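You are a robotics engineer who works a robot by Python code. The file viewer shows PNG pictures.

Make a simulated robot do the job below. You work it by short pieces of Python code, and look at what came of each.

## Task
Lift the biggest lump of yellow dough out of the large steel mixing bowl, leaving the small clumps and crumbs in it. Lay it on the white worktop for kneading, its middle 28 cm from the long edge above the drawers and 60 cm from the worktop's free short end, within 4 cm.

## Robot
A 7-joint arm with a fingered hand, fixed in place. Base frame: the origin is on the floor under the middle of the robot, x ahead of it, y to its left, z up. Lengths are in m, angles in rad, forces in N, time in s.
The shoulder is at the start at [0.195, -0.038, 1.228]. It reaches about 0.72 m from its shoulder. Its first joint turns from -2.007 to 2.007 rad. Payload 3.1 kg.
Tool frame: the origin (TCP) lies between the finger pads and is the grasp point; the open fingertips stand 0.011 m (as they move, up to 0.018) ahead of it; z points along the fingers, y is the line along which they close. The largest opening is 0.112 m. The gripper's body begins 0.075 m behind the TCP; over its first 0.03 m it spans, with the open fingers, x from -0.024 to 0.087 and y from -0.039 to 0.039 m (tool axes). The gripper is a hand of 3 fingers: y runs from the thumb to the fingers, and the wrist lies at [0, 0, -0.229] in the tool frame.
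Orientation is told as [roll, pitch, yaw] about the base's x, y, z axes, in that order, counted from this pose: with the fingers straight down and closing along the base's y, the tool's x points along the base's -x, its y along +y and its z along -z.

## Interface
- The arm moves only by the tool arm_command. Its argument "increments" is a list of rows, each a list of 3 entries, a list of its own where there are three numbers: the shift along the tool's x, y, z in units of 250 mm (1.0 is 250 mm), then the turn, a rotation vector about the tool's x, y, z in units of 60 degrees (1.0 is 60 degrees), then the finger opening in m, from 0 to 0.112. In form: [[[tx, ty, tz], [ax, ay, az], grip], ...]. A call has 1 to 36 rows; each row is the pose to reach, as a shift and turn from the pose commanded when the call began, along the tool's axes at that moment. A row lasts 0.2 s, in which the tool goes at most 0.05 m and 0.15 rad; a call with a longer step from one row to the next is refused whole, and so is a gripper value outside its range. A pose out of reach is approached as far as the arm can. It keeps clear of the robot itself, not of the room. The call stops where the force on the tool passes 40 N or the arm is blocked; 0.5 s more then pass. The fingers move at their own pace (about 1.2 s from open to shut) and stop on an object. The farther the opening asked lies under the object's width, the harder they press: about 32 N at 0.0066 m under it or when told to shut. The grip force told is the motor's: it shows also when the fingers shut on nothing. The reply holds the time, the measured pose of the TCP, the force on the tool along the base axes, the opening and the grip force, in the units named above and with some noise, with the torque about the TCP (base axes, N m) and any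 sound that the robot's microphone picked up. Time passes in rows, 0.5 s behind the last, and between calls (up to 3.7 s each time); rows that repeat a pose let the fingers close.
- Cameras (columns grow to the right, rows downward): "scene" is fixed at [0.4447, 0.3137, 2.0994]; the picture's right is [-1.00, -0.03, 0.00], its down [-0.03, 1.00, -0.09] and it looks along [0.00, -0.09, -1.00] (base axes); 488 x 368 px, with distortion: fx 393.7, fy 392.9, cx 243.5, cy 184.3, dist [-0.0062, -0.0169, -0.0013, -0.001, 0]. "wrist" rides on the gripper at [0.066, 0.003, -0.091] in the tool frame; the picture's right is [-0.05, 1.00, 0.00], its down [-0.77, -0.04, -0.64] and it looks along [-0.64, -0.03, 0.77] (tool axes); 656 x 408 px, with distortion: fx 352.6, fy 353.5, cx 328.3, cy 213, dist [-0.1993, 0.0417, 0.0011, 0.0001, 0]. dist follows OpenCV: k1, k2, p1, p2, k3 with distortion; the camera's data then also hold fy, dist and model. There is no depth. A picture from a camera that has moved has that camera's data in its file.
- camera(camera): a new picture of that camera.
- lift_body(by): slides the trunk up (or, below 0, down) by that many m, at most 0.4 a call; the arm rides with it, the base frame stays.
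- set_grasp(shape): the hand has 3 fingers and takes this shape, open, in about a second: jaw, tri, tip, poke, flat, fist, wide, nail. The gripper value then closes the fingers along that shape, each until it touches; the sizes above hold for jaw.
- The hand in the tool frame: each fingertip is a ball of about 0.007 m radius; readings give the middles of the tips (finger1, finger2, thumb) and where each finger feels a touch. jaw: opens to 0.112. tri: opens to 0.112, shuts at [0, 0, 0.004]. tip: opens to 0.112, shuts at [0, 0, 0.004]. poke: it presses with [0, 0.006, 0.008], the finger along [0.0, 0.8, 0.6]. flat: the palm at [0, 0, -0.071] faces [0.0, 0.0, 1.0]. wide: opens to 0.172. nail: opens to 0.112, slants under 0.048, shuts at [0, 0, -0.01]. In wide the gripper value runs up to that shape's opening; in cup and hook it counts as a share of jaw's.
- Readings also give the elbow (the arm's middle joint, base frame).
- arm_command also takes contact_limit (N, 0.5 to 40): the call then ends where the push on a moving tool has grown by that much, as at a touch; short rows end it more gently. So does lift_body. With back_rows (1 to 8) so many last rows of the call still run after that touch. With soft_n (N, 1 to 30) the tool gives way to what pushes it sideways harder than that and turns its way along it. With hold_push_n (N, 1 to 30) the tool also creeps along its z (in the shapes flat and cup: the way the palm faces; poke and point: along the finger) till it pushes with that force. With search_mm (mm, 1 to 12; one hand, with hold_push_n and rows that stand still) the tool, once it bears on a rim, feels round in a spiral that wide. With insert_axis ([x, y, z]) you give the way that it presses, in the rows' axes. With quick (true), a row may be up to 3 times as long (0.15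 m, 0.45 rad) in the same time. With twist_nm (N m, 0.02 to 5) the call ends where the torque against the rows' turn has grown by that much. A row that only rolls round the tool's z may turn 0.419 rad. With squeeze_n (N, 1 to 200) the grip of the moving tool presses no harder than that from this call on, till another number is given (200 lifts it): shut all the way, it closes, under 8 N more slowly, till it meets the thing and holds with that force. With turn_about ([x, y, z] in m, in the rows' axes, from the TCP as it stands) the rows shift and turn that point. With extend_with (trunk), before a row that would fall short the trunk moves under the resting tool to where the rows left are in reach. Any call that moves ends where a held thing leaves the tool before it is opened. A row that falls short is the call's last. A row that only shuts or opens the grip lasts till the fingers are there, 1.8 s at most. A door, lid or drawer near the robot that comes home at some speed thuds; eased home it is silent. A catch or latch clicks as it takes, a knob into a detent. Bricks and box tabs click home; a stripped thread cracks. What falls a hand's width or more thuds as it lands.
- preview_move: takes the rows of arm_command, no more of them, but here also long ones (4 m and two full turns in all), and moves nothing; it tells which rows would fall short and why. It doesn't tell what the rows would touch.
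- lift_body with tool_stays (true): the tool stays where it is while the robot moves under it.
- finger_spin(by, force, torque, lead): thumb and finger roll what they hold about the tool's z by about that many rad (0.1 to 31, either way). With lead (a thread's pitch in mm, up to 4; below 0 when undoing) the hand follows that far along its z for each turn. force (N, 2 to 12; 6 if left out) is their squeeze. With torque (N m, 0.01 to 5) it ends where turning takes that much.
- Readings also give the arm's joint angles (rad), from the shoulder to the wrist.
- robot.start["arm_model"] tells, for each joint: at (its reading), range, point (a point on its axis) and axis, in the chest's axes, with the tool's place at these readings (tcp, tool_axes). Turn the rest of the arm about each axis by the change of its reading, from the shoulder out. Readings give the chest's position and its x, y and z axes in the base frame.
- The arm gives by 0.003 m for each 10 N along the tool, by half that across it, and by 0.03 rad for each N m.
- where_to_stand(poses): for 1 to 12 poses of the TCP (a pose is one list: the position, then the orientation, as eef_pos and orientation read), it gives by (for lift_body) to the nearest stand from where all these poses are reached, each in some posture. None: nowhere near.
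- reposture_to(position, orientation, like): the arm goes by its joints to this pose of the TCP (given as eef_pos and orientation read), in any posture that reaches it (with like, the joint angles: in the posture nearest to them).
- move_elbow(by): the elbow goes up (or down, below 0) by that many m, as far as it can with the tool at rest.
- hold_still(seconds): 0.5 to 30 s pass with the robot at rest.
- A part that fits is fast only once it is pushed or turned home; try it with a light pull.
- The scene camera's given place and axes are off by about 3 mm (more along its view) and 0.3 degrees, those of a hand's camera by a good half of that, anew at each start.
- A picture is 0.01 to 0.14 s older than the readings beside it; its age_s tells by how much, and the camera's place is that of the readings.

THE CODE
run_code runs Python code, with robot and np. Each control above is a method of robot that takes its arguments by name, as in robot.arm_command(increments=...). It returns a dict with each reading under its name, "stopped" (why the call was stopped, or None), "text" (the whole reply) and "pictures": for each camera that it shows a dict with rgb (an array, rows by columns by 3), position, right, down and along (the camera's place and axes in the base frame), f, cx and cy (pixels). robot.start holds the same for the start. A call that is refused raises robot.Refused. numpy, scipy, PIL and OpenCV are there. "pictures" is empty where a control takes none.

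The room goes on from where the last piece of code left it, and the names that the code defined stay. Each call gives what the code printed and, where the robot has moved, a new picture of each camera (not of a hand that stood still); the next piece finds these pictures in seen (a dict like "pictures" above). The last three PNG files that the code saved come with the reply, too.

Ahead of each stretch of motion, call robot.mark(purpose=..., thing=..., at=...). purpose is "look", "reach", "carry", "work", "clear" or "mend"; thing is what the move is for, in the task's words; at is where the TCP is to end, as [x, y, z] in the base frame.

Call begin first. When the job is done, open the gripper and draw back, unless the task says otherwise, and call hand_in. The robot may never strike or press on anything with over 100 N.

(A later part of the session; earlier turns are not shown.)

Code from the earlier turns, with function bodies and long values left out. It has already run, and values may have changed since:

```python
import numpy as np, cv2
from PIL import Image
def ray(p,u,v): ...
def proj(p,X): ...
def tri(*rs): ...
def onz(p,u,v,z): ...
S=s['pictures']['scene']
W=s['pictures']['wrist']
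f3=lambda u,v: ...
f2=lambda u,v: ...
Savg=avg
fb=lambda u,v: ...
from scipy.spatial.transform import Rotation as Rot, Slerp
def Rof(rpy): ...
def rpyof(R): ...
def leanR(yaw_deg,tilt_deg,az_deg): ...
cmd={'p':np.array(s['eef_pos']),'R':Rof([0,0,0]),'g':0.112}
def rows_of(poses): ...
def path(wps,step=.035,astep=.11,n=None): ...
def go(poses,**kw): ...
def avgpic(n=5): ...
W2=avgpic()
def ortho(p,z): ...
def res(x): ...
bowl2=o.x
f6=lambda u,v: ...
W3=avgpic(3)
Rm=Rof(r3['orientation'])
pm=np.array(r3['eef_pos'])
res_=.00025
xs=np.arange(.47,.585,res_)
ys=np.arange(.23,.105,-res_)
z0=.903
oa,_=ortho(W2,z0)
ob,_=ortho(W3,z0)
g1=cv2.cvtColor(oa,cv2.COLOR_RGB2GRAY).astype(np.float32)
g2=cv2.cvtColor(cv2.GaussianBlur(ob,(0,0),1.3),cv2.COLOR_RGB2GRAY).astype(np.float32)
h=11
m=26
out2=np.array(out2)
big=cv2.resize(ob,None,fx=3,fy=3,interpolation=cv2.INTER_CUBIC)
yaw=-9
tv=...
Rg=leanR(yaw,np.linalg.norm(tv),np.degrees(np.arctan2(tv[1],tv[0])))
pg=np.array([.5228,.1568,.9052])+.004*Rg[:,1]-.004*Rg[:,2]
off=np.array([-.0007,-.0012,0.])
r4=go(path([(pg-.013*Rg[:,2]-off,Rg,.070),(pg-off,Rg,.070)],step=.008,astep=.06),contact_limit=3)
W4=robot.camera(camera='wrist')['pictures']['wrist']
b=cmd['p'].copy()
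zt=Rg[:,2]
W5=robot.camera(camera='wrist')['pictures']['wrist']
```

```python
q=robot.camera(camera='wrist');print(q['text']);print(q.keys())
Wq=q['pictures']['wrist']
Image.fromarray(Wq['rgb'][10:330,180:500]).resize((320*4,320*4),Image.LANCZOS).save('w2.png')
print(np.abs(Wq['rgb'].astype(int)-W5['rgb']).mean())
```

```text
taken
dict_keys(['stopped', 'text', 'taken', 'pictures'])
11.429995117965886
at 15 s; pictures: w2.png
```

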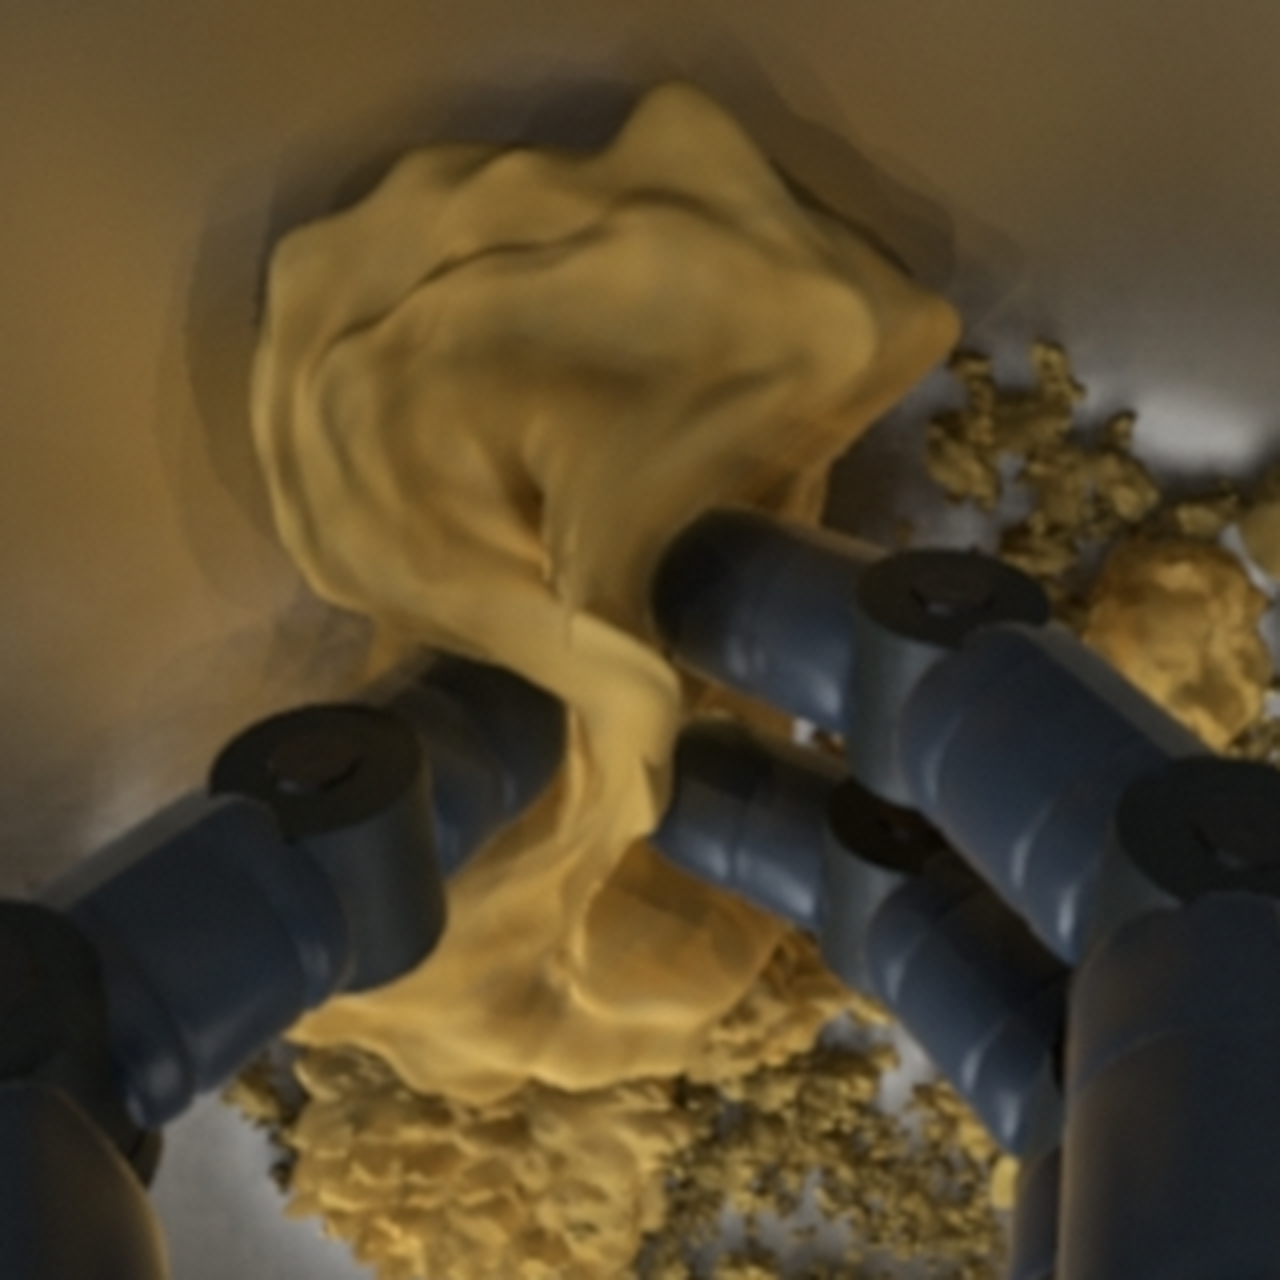

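```python
b=cmd['p'].copy()
cmd['g']=.006
up=np.array([.004,.002,.028])
robot.mark(purpose='carry',thing='biggest lump of yellow dough',at=(b+up).tolist())
r6=go(path([(b+up,Rg,.006)],n=5))
W6=robot.camera(camera='wrist')['pictures']['wrist']
Image.fromarray(W6['rgb']).resize((656*2,408*2),Image.LANCZOS).save('w2.png')
```

```text
clock: 16.9
eef_pos: [0.5304, 0.1634, 0.9369]
orientation: [-0.114, 0.161, -0.168]
ft_force: [0.7, -0.4, -0.3]
ft_torque: [-0.01, 0.0, -0.01]
grip_width: 0.0084
grip_force: 9.3
shape: jaw
fingertips: [[0.0095, 0.0098, 0.0048], [-0.0102, 0.0079, 0.0032], [0.0002, -0.0079, 0.0019]]
joint angles: [-0.274, -0.094, 1.136, 1.316, -0.023, 0.883, -1.03]
elbow: [0.4069, 0.1183, 1.3154]
joints allow a turn about the tool's z of: [4.189, -2.094]
trunk travel left (down, up): [-0.825, 0.165]
chest position: [0.0038, 0.0028, 1.2484]
chest axes: [[1.0, 0.0, -0.0022], [0.0, 1.0, -0.0021], [0.0022, 0.0021, 1.0]]
at 17 s; pictures: scene, wrist, w2.png
```

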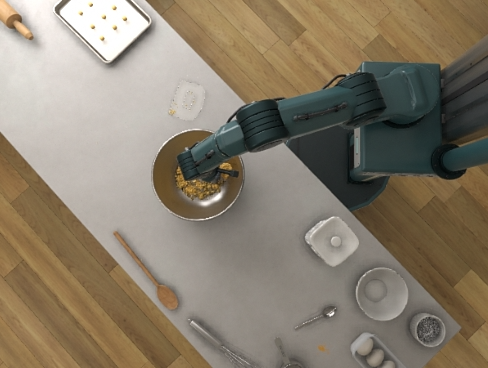

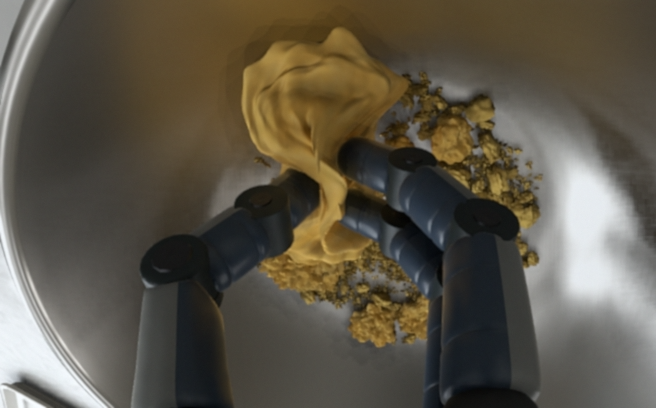

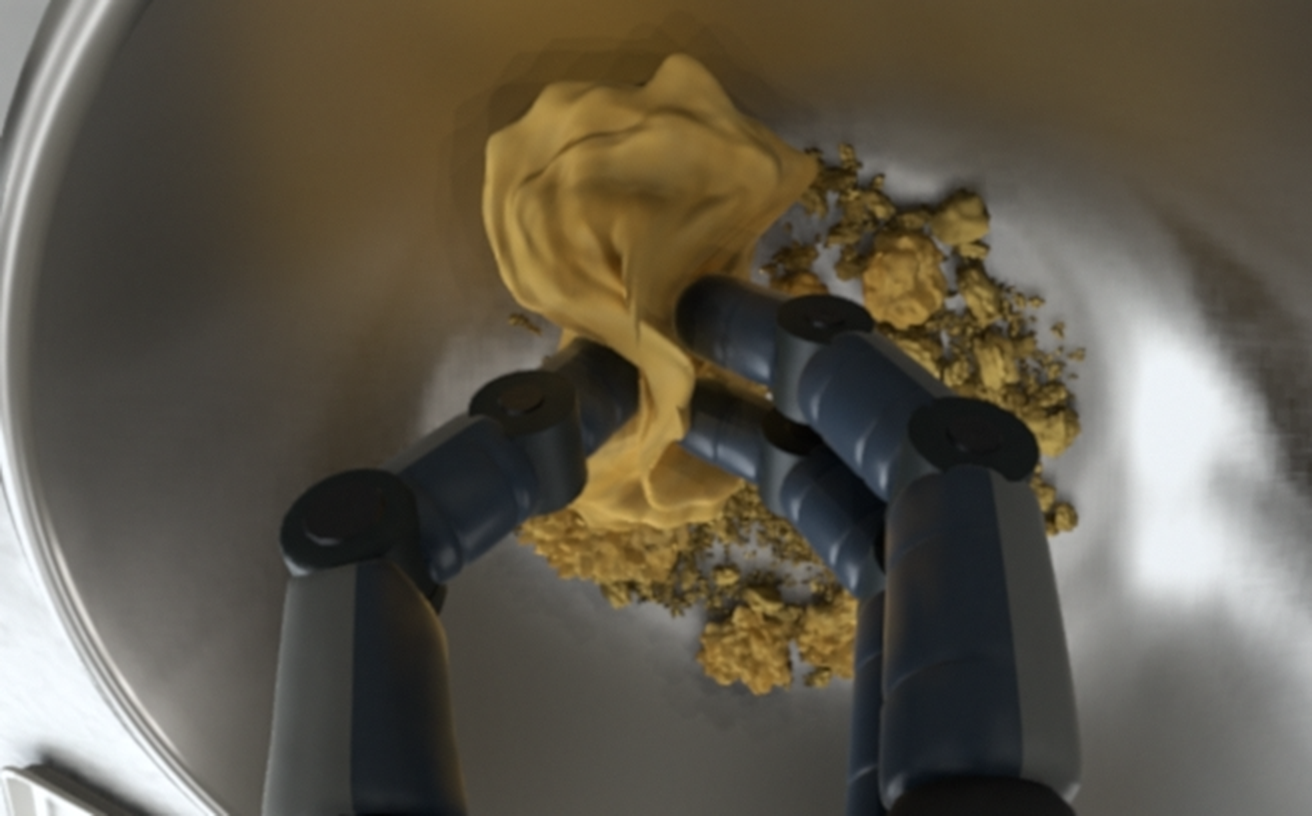

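```python
W7=robot.camera(camera='wrist')['pictures']['wrist']
Image.fromarray(np.hstack([Wq['rgb'][10:330,200:460],W6['rgb'][10:330,200:460],W7['rgb'][10:330,200:460]])).resize((780*2,320*2),Image.LANCZOS).save('w2.png')
print(W7['position'],W6['position'])
```

```text
[0.4797 0.1843 1.0352] [0.4797 0.1842 1.0354]
at 21 s; pictures: w2.png
```

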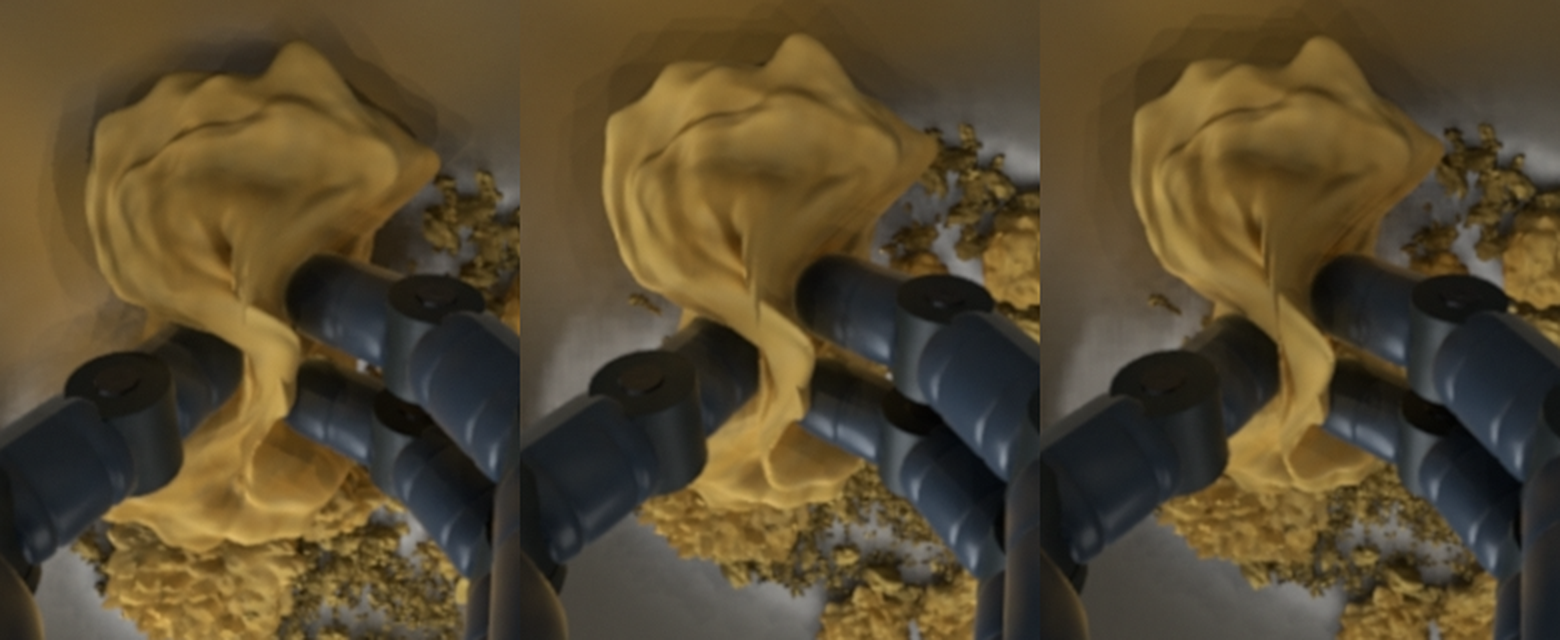

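```python
Rp=leanR(8,3,8)
tgt=np.array([.3975,.3895,.906])
pp=tgt-.006*np.array([Rp[0,0],Rp[1,0],0])
Rm1=Rot.from_matrix([Rg,Rp]);sl=Slerp([0,1],Rm1)
Ri=lambda t:sl(t).as_matrix()
wps=[(np.array([.534,.185,1.02]),Ri(.1),.006),(np.array([.505,.255,1.062]),Ri(.4),.006),(np.array([.445,.335,1.045]),Ri(.75),.006),(np.array([pp[0]+.006,pp[1]-.008,.965]),Ri(.97),.006),(pp,Rp,.006)]
ps=path(wps,step=.037,n=15)
P=np.array([cmd['p']]+[p[0] for p in ps]);st=np.linalg.norm(np.diff(P,axis=0),axis=1)
print(np.c_[P[1:],st,np.hypot(*(P[1:,:2]-bowl2[:2]).T)])
pv=robot.preview_move(increments=rows_of(ps));print(pv['text'])
if st.max()<.0495 and 'every row is in reach' in pv['text']:
    robot.mark(purpose='carry',thing='biggest lump of yellow dough',at=pp.tolist())
    r8=go(ps)
    W8=robot.camera(camera='wrist')['pictures']['wrist']
    Image.fromarray(W8['rgb']).resize((656*2,408*2),Image.LANCZOS).save('w2.png')
```

```text
[[0.5304 0.1651 0.9571 0.0205 0.0532]
 [0.5329 0.1695 0.9809 0.0244 0.0494]
 [0.5339 0.1777 1.0052 0.0256 0.0466]
 [0.5334 0.1896 1.0265 0.0244 0.0469]
 [0.5244 0.2146 1.0475 0.0339 0.0633]
 [0.5092 0.2469 1.0612 0.0382 0.0945]
 [0.4913 0.2767 1.0606 0.0348 0.1281]
 [0.4676 0.307  1.0548 0.0389 0.1663]
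 [0.4467 0.3328 1.046  0.0344 0.1996]
 [0.4313 0.3533 1.0284 0.031  0.2251]
 [0.4185 0.3703 0.9996 0.0358 0.2463]
 [0.4105 0.381  0.9705 0.032  0.2596]
 [0.4065 0.3862 0.946  0.0254 0.2662]
 [0.4041 0.3894 0.9239 0.0225 0.2701]
 [0.4034 0.3903 0.906  0.0179 0.2713]]
every row is in reach
fingertips at the last pose, as now bent (base frame): [[0.393, 0.397, 0.902], [0.413, 0.399, 0.902], [0.405, 0.382, 0.903]]
clock: 28.3
eef_pos: [0.4026, 0.3902, 0.9057]
orientation: [0.001, 0.053, 0.134]
ft_force: [-0.5, -0.4, 5.4]
ft_torque: [-0.01, -0.03, -0.01]
grip_width: 0.0082
grip_force: 9.4
shape: jaw
fingertips: [[0.0101, 0.0096, 0.0048], [-0.0102, 0.0079, 0.0032], [0.0003, -0.0072, 0.001]]
joint angles: [-0.599, -0.318, 1.204, 1.316, 0.063, 0.656, -0.841]
elbow: [0.3189, 0.265, 1.3026]
joints allow a turn about the tool's z of: [4.014, -2.269]
trunk travel left (down, up): [-0.825, 0.165]
chest position: [0.0009, 0.0036, 1.2476]
chest axes: [[1.0, 0.0, -0.0006], [0.0, 1.0, -0.0026], [0.0006, 0.0026, 1.0]]
at 28 s; pictures: scene, wrist, w2.png
```

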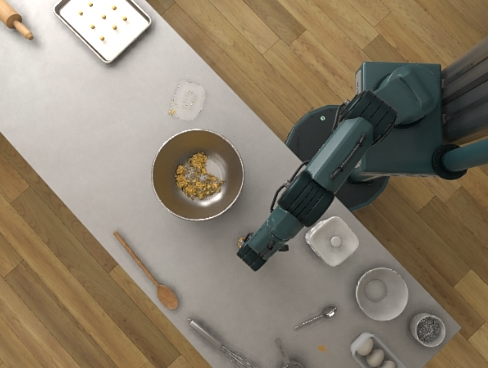

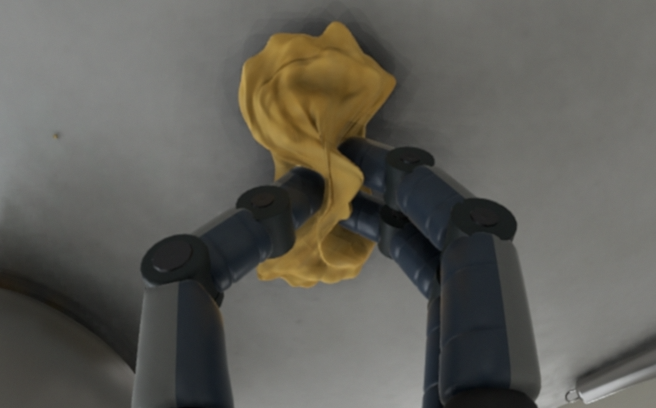

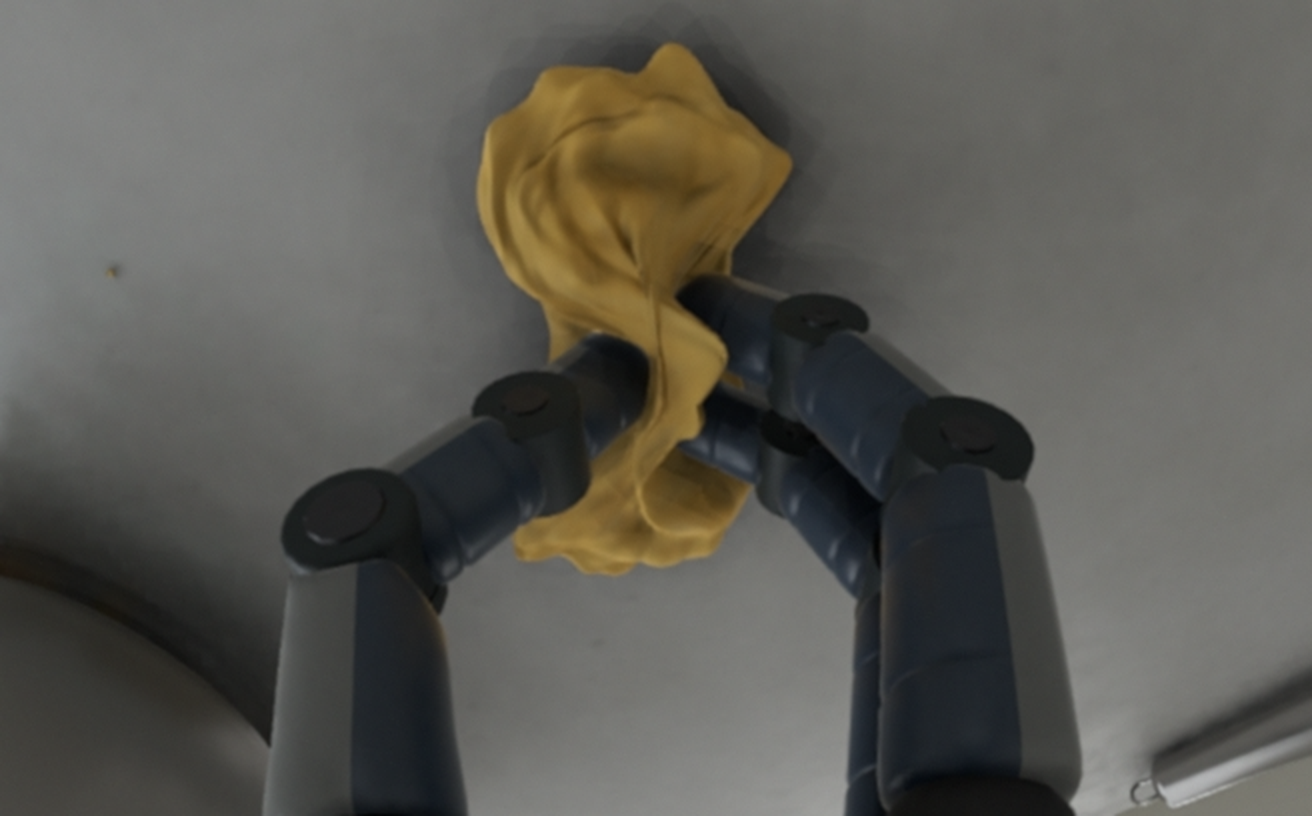

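```python
b=cmd['p'].copy()
fin=np.array([.36,.27,1.08])
robot.mark(purpose='clear',thing='biggest lump of yellow dough',at=(b+[0,0,.05]).tolist())
r9=go([(b,Rp,.025),(b+[0,0,.001],Rp,.045),(b+[0,0,.002],Rp,.065),(b+[0,0,.004],Rp,.08),(b+[0,0,.012],Rp,.085),(b+[0,0,.03],Rp,.085),(b+[0,0,.05],Rp,.085)])
W9=robot.camera(camera='wrist')['pictures']['wrist']
Image.fromarray(W9['rgb']).resize((656*2,408*2),Image.LANCZOS).save('w2.png')
print(onz(W8,*f2(112,270),.879),onz(W,*f2(927,170),.879))
```

```text
clock: 31.6
eef_pos: [0.4043, 0.389, 0.956]
orientation: [0.0, 0.054, 0.134]
ft_force: [0.3, 0.6, -0.1]
ft_torque: [0.02, 0.02, 0.0]
grip_width: 0.0813
grip_force: 0.2
shape: jaw
fingertips: [[0.01, 0.0494, 0.0032], [-0.0108, 0.0488, 0.0041], [0.0004, -0.049, 0.0032]]
joint angles: [-0.578, -0.34, 1.037, 1.414, 0.058, 0.726, -0.834]
elbow: [0.3114, 0.2506, 1.3419]
joints allow a turn about the tool's z of: [4.014, -2.269]
trunk travel left (down, up): [-0.825, 0.165]
chest position: [0.0007, 0.0039, 1.2474]
chest axes: [[1.0, 0.0, -0.0013], [0.0, 1.0, -0.003], [0.0013, 0.003, 1.0]]
[0.4009 0.2753 0.879 ] [0.4802 0.051  0.879 ]
at 32 s; pictures: scene, wrist, w2.png
```

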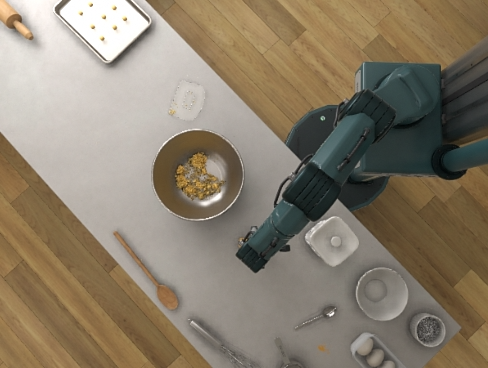

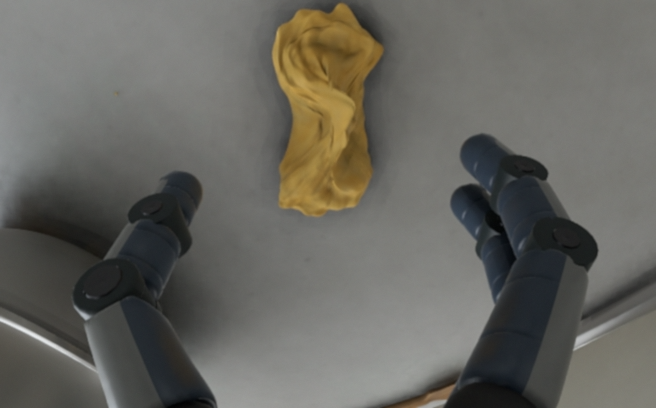

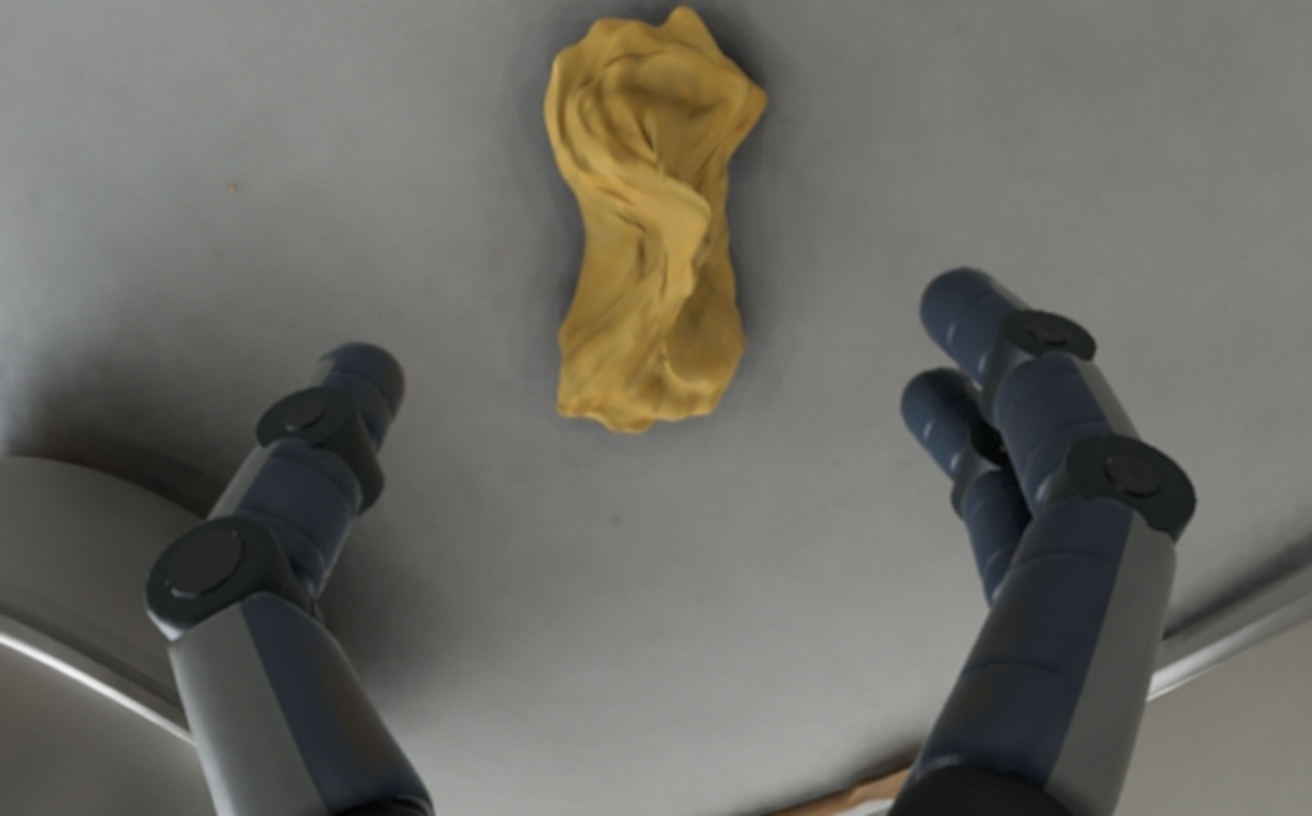

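```python
fin=np.array([.35,.25,1.10])
ps=path([(np.array([.392,.36,1.02]),Rp,.1),(fin,leanR(0,0,0),.112)],step=.035)
pv=robot.preview_move(increments=rows_of(ps));print(pv['text'])
robot.mark(purpose='clear',thing='biggest lump of yellow dough',at=fin.tolist())
r10=go(ps)
ims=[robot.camera(camera='scene')['pictures']['scene'] for i in range(4)]
E=np.mean([p['rgb'].astype(float) for p in ims],0)
mk=(E[...,0]-E[...,2]>45);m2=np.zeros_like(mk);m2[225:272,232:285]=mk[225:272,232:285]
v,u=np.nonzero(m2);print(len(u),u.mean(),v.mean())
for z in (.875,.88):
    C=onz(S,461.0,327.3,z);A=onz(S,*f3(440,3),z);e=(A-C)/np.linalg.norm(A-C);n=np.array([-e[1],e[0],0])
    X=onz(S,u.mean(),v.mean(),z+.015);print(z,X,'from long edge',(X-C)@n,'from short end',(X-C)@e)
Image.fromarray(E.astype(np.uint8)).resize((488*3,368*3),Image.LANCZOS).save('scene3.png')
Image.fromarray(np.hstack([Savg[120:280,140:300],E[120:280,140:300]]).astype(np.uint8)).resize((1600,800),Image.BICUBIC).save('bowl.png')
```

```text
every row is in reach
fingertips at the last pose, as now bent (base frame): [[0.341, 0.298, 1.095], [0.361, 0.298, 1.095], [0.351, 0.199, 1.096]]
clock: 33.9
eef_pos: [0.3502, 0.2505, 1.1009]
orientation: [0.002, 0.001, 0.0]
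ft_force: [0.9, 0.0, -0.6]
ft_torque: [0.01, 0.0, 0.0]
grip_width: 0.1098
grip_force: 0.0
shape: jaw
fingertips: [[0.01, 0.0627, 0.0038], [-0.0096, 0.063, 0.004], [0.0002, -0.0631, 0.0033]]
joint angles: [-0.384, -0.497, 0.171, 2.229, 0.005, 0.74, -0.695]
elbow: [0.2331, 0.1082, 1.4728]
joints allow a turn about the tool's z of: [4.014, -2.443]
trunk travel left (down, up): [-0.825, 0.165]
chest position: [0.0008, 0.0026, 1.2472]
chest axes: [[1.0, 0.0, -0.001], [0.0, 1.0, -0.0021], [0.001, 0.0021, 1.0]]
462 254.38311688311688 244.504329004329
0.875 [0.4096 0.3821 0.89  ] from long edge 0.2855307023534727 from short end 0.6151866846526769
0.88 [0.4098 0.3818 0.895 ] from long edge 0.2843635174602882 from short end 0.6126781975233007
at 34 s; pictures: scene, wrist, scene3.png, bowl.png
```

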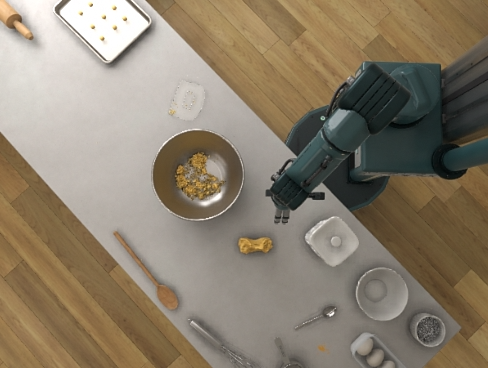

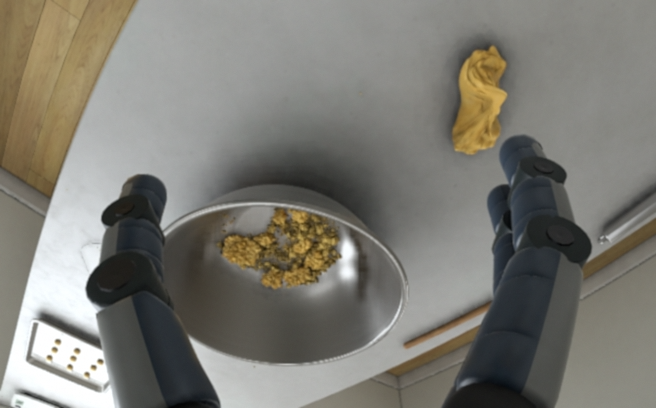

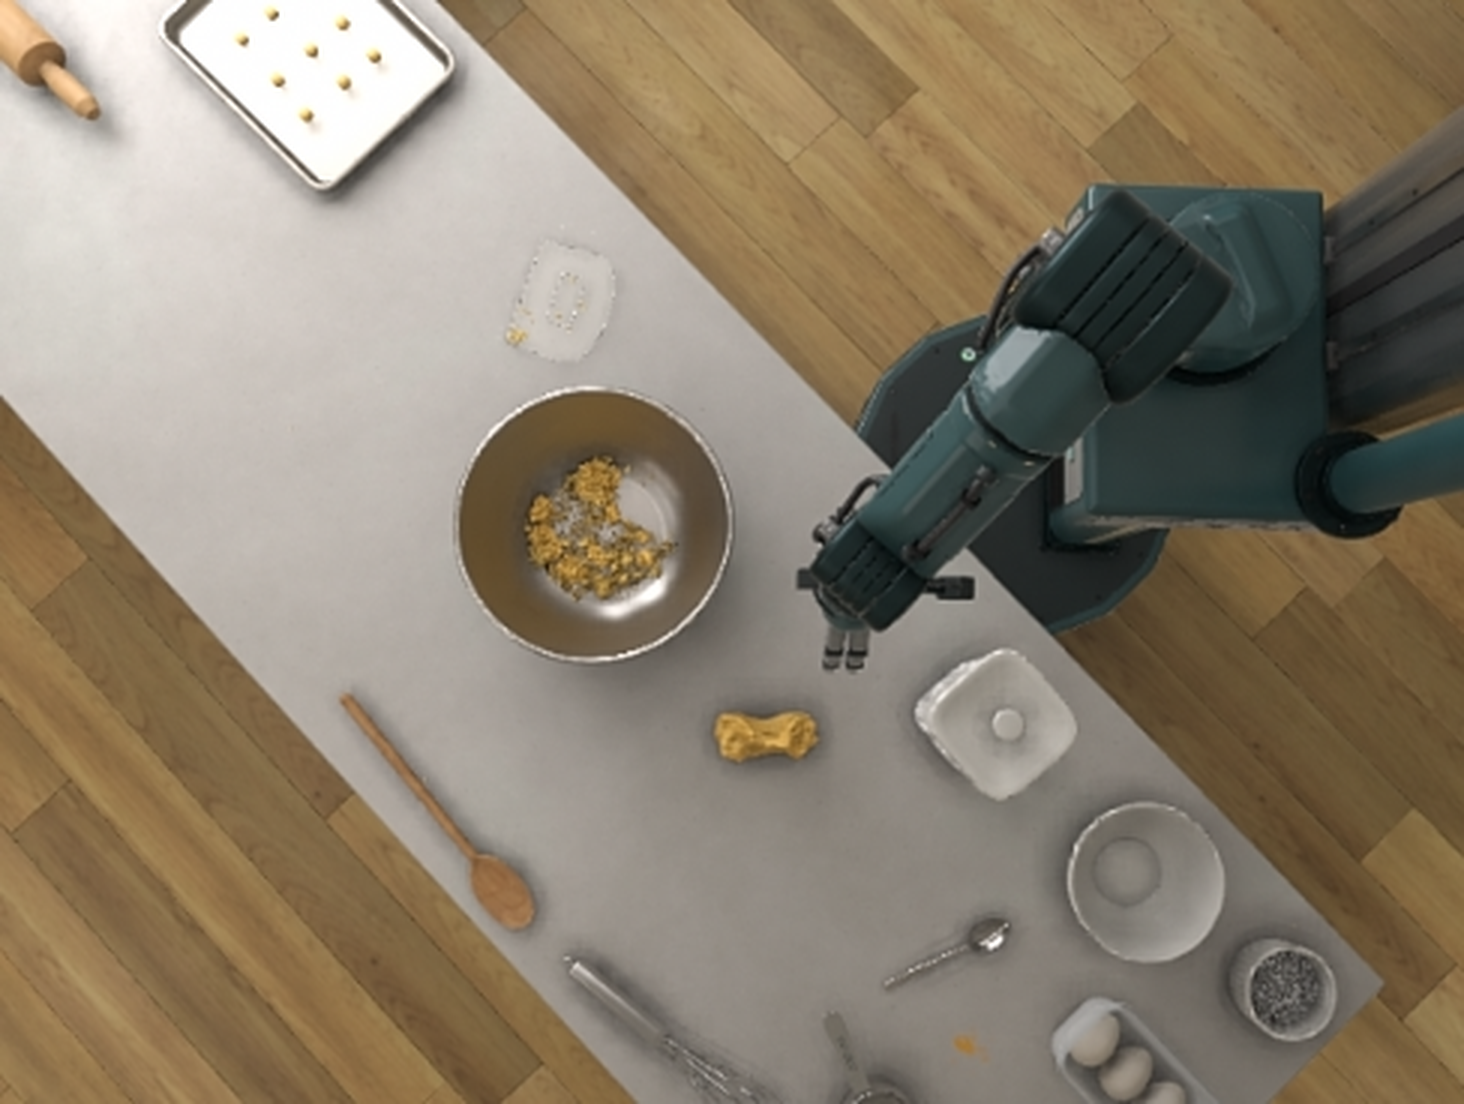

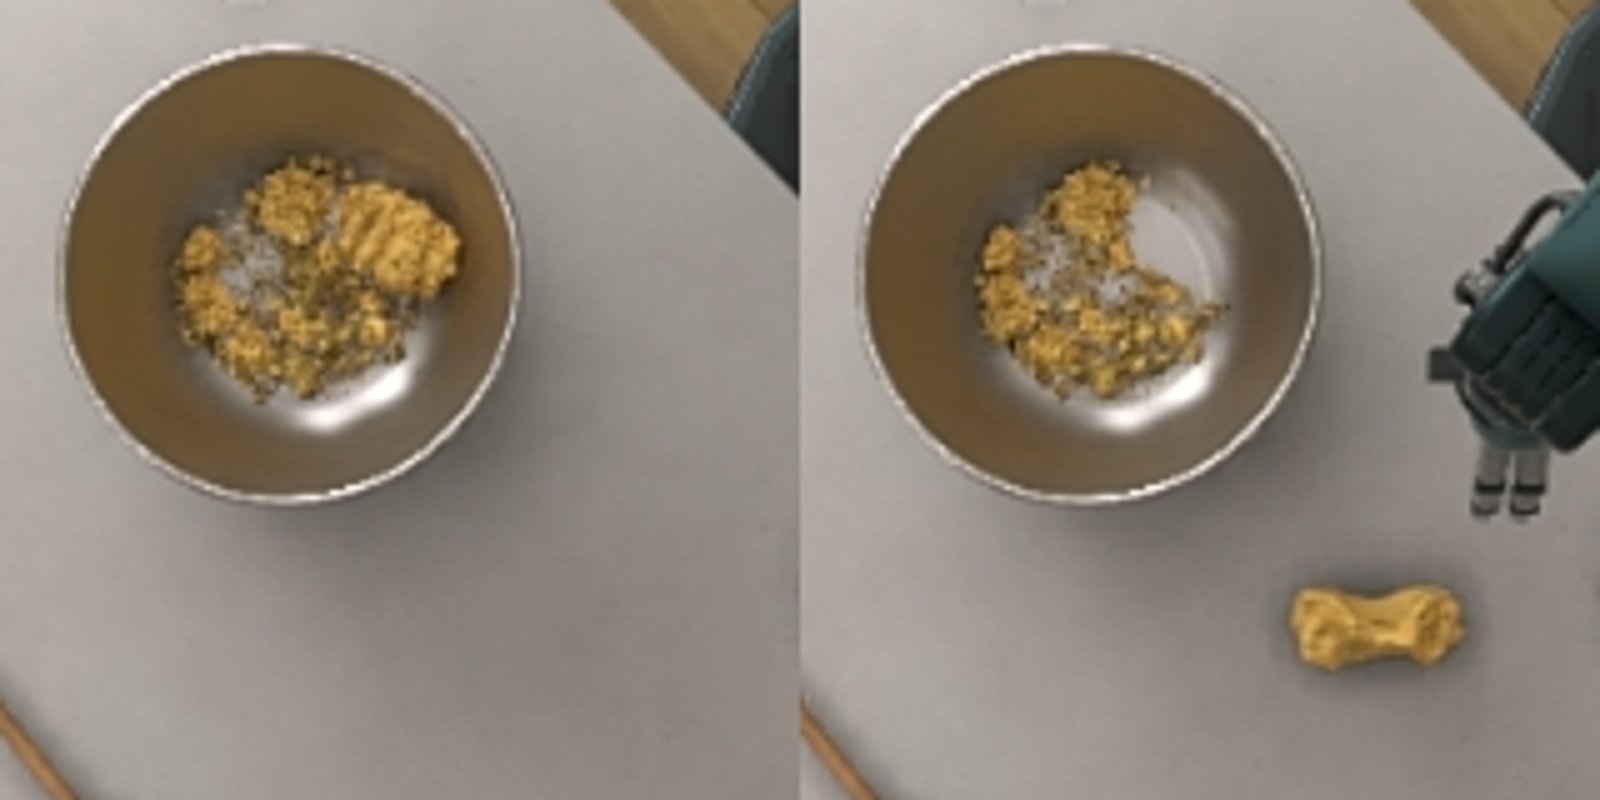

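Request:
hand_in()

```text
Handed in.
```

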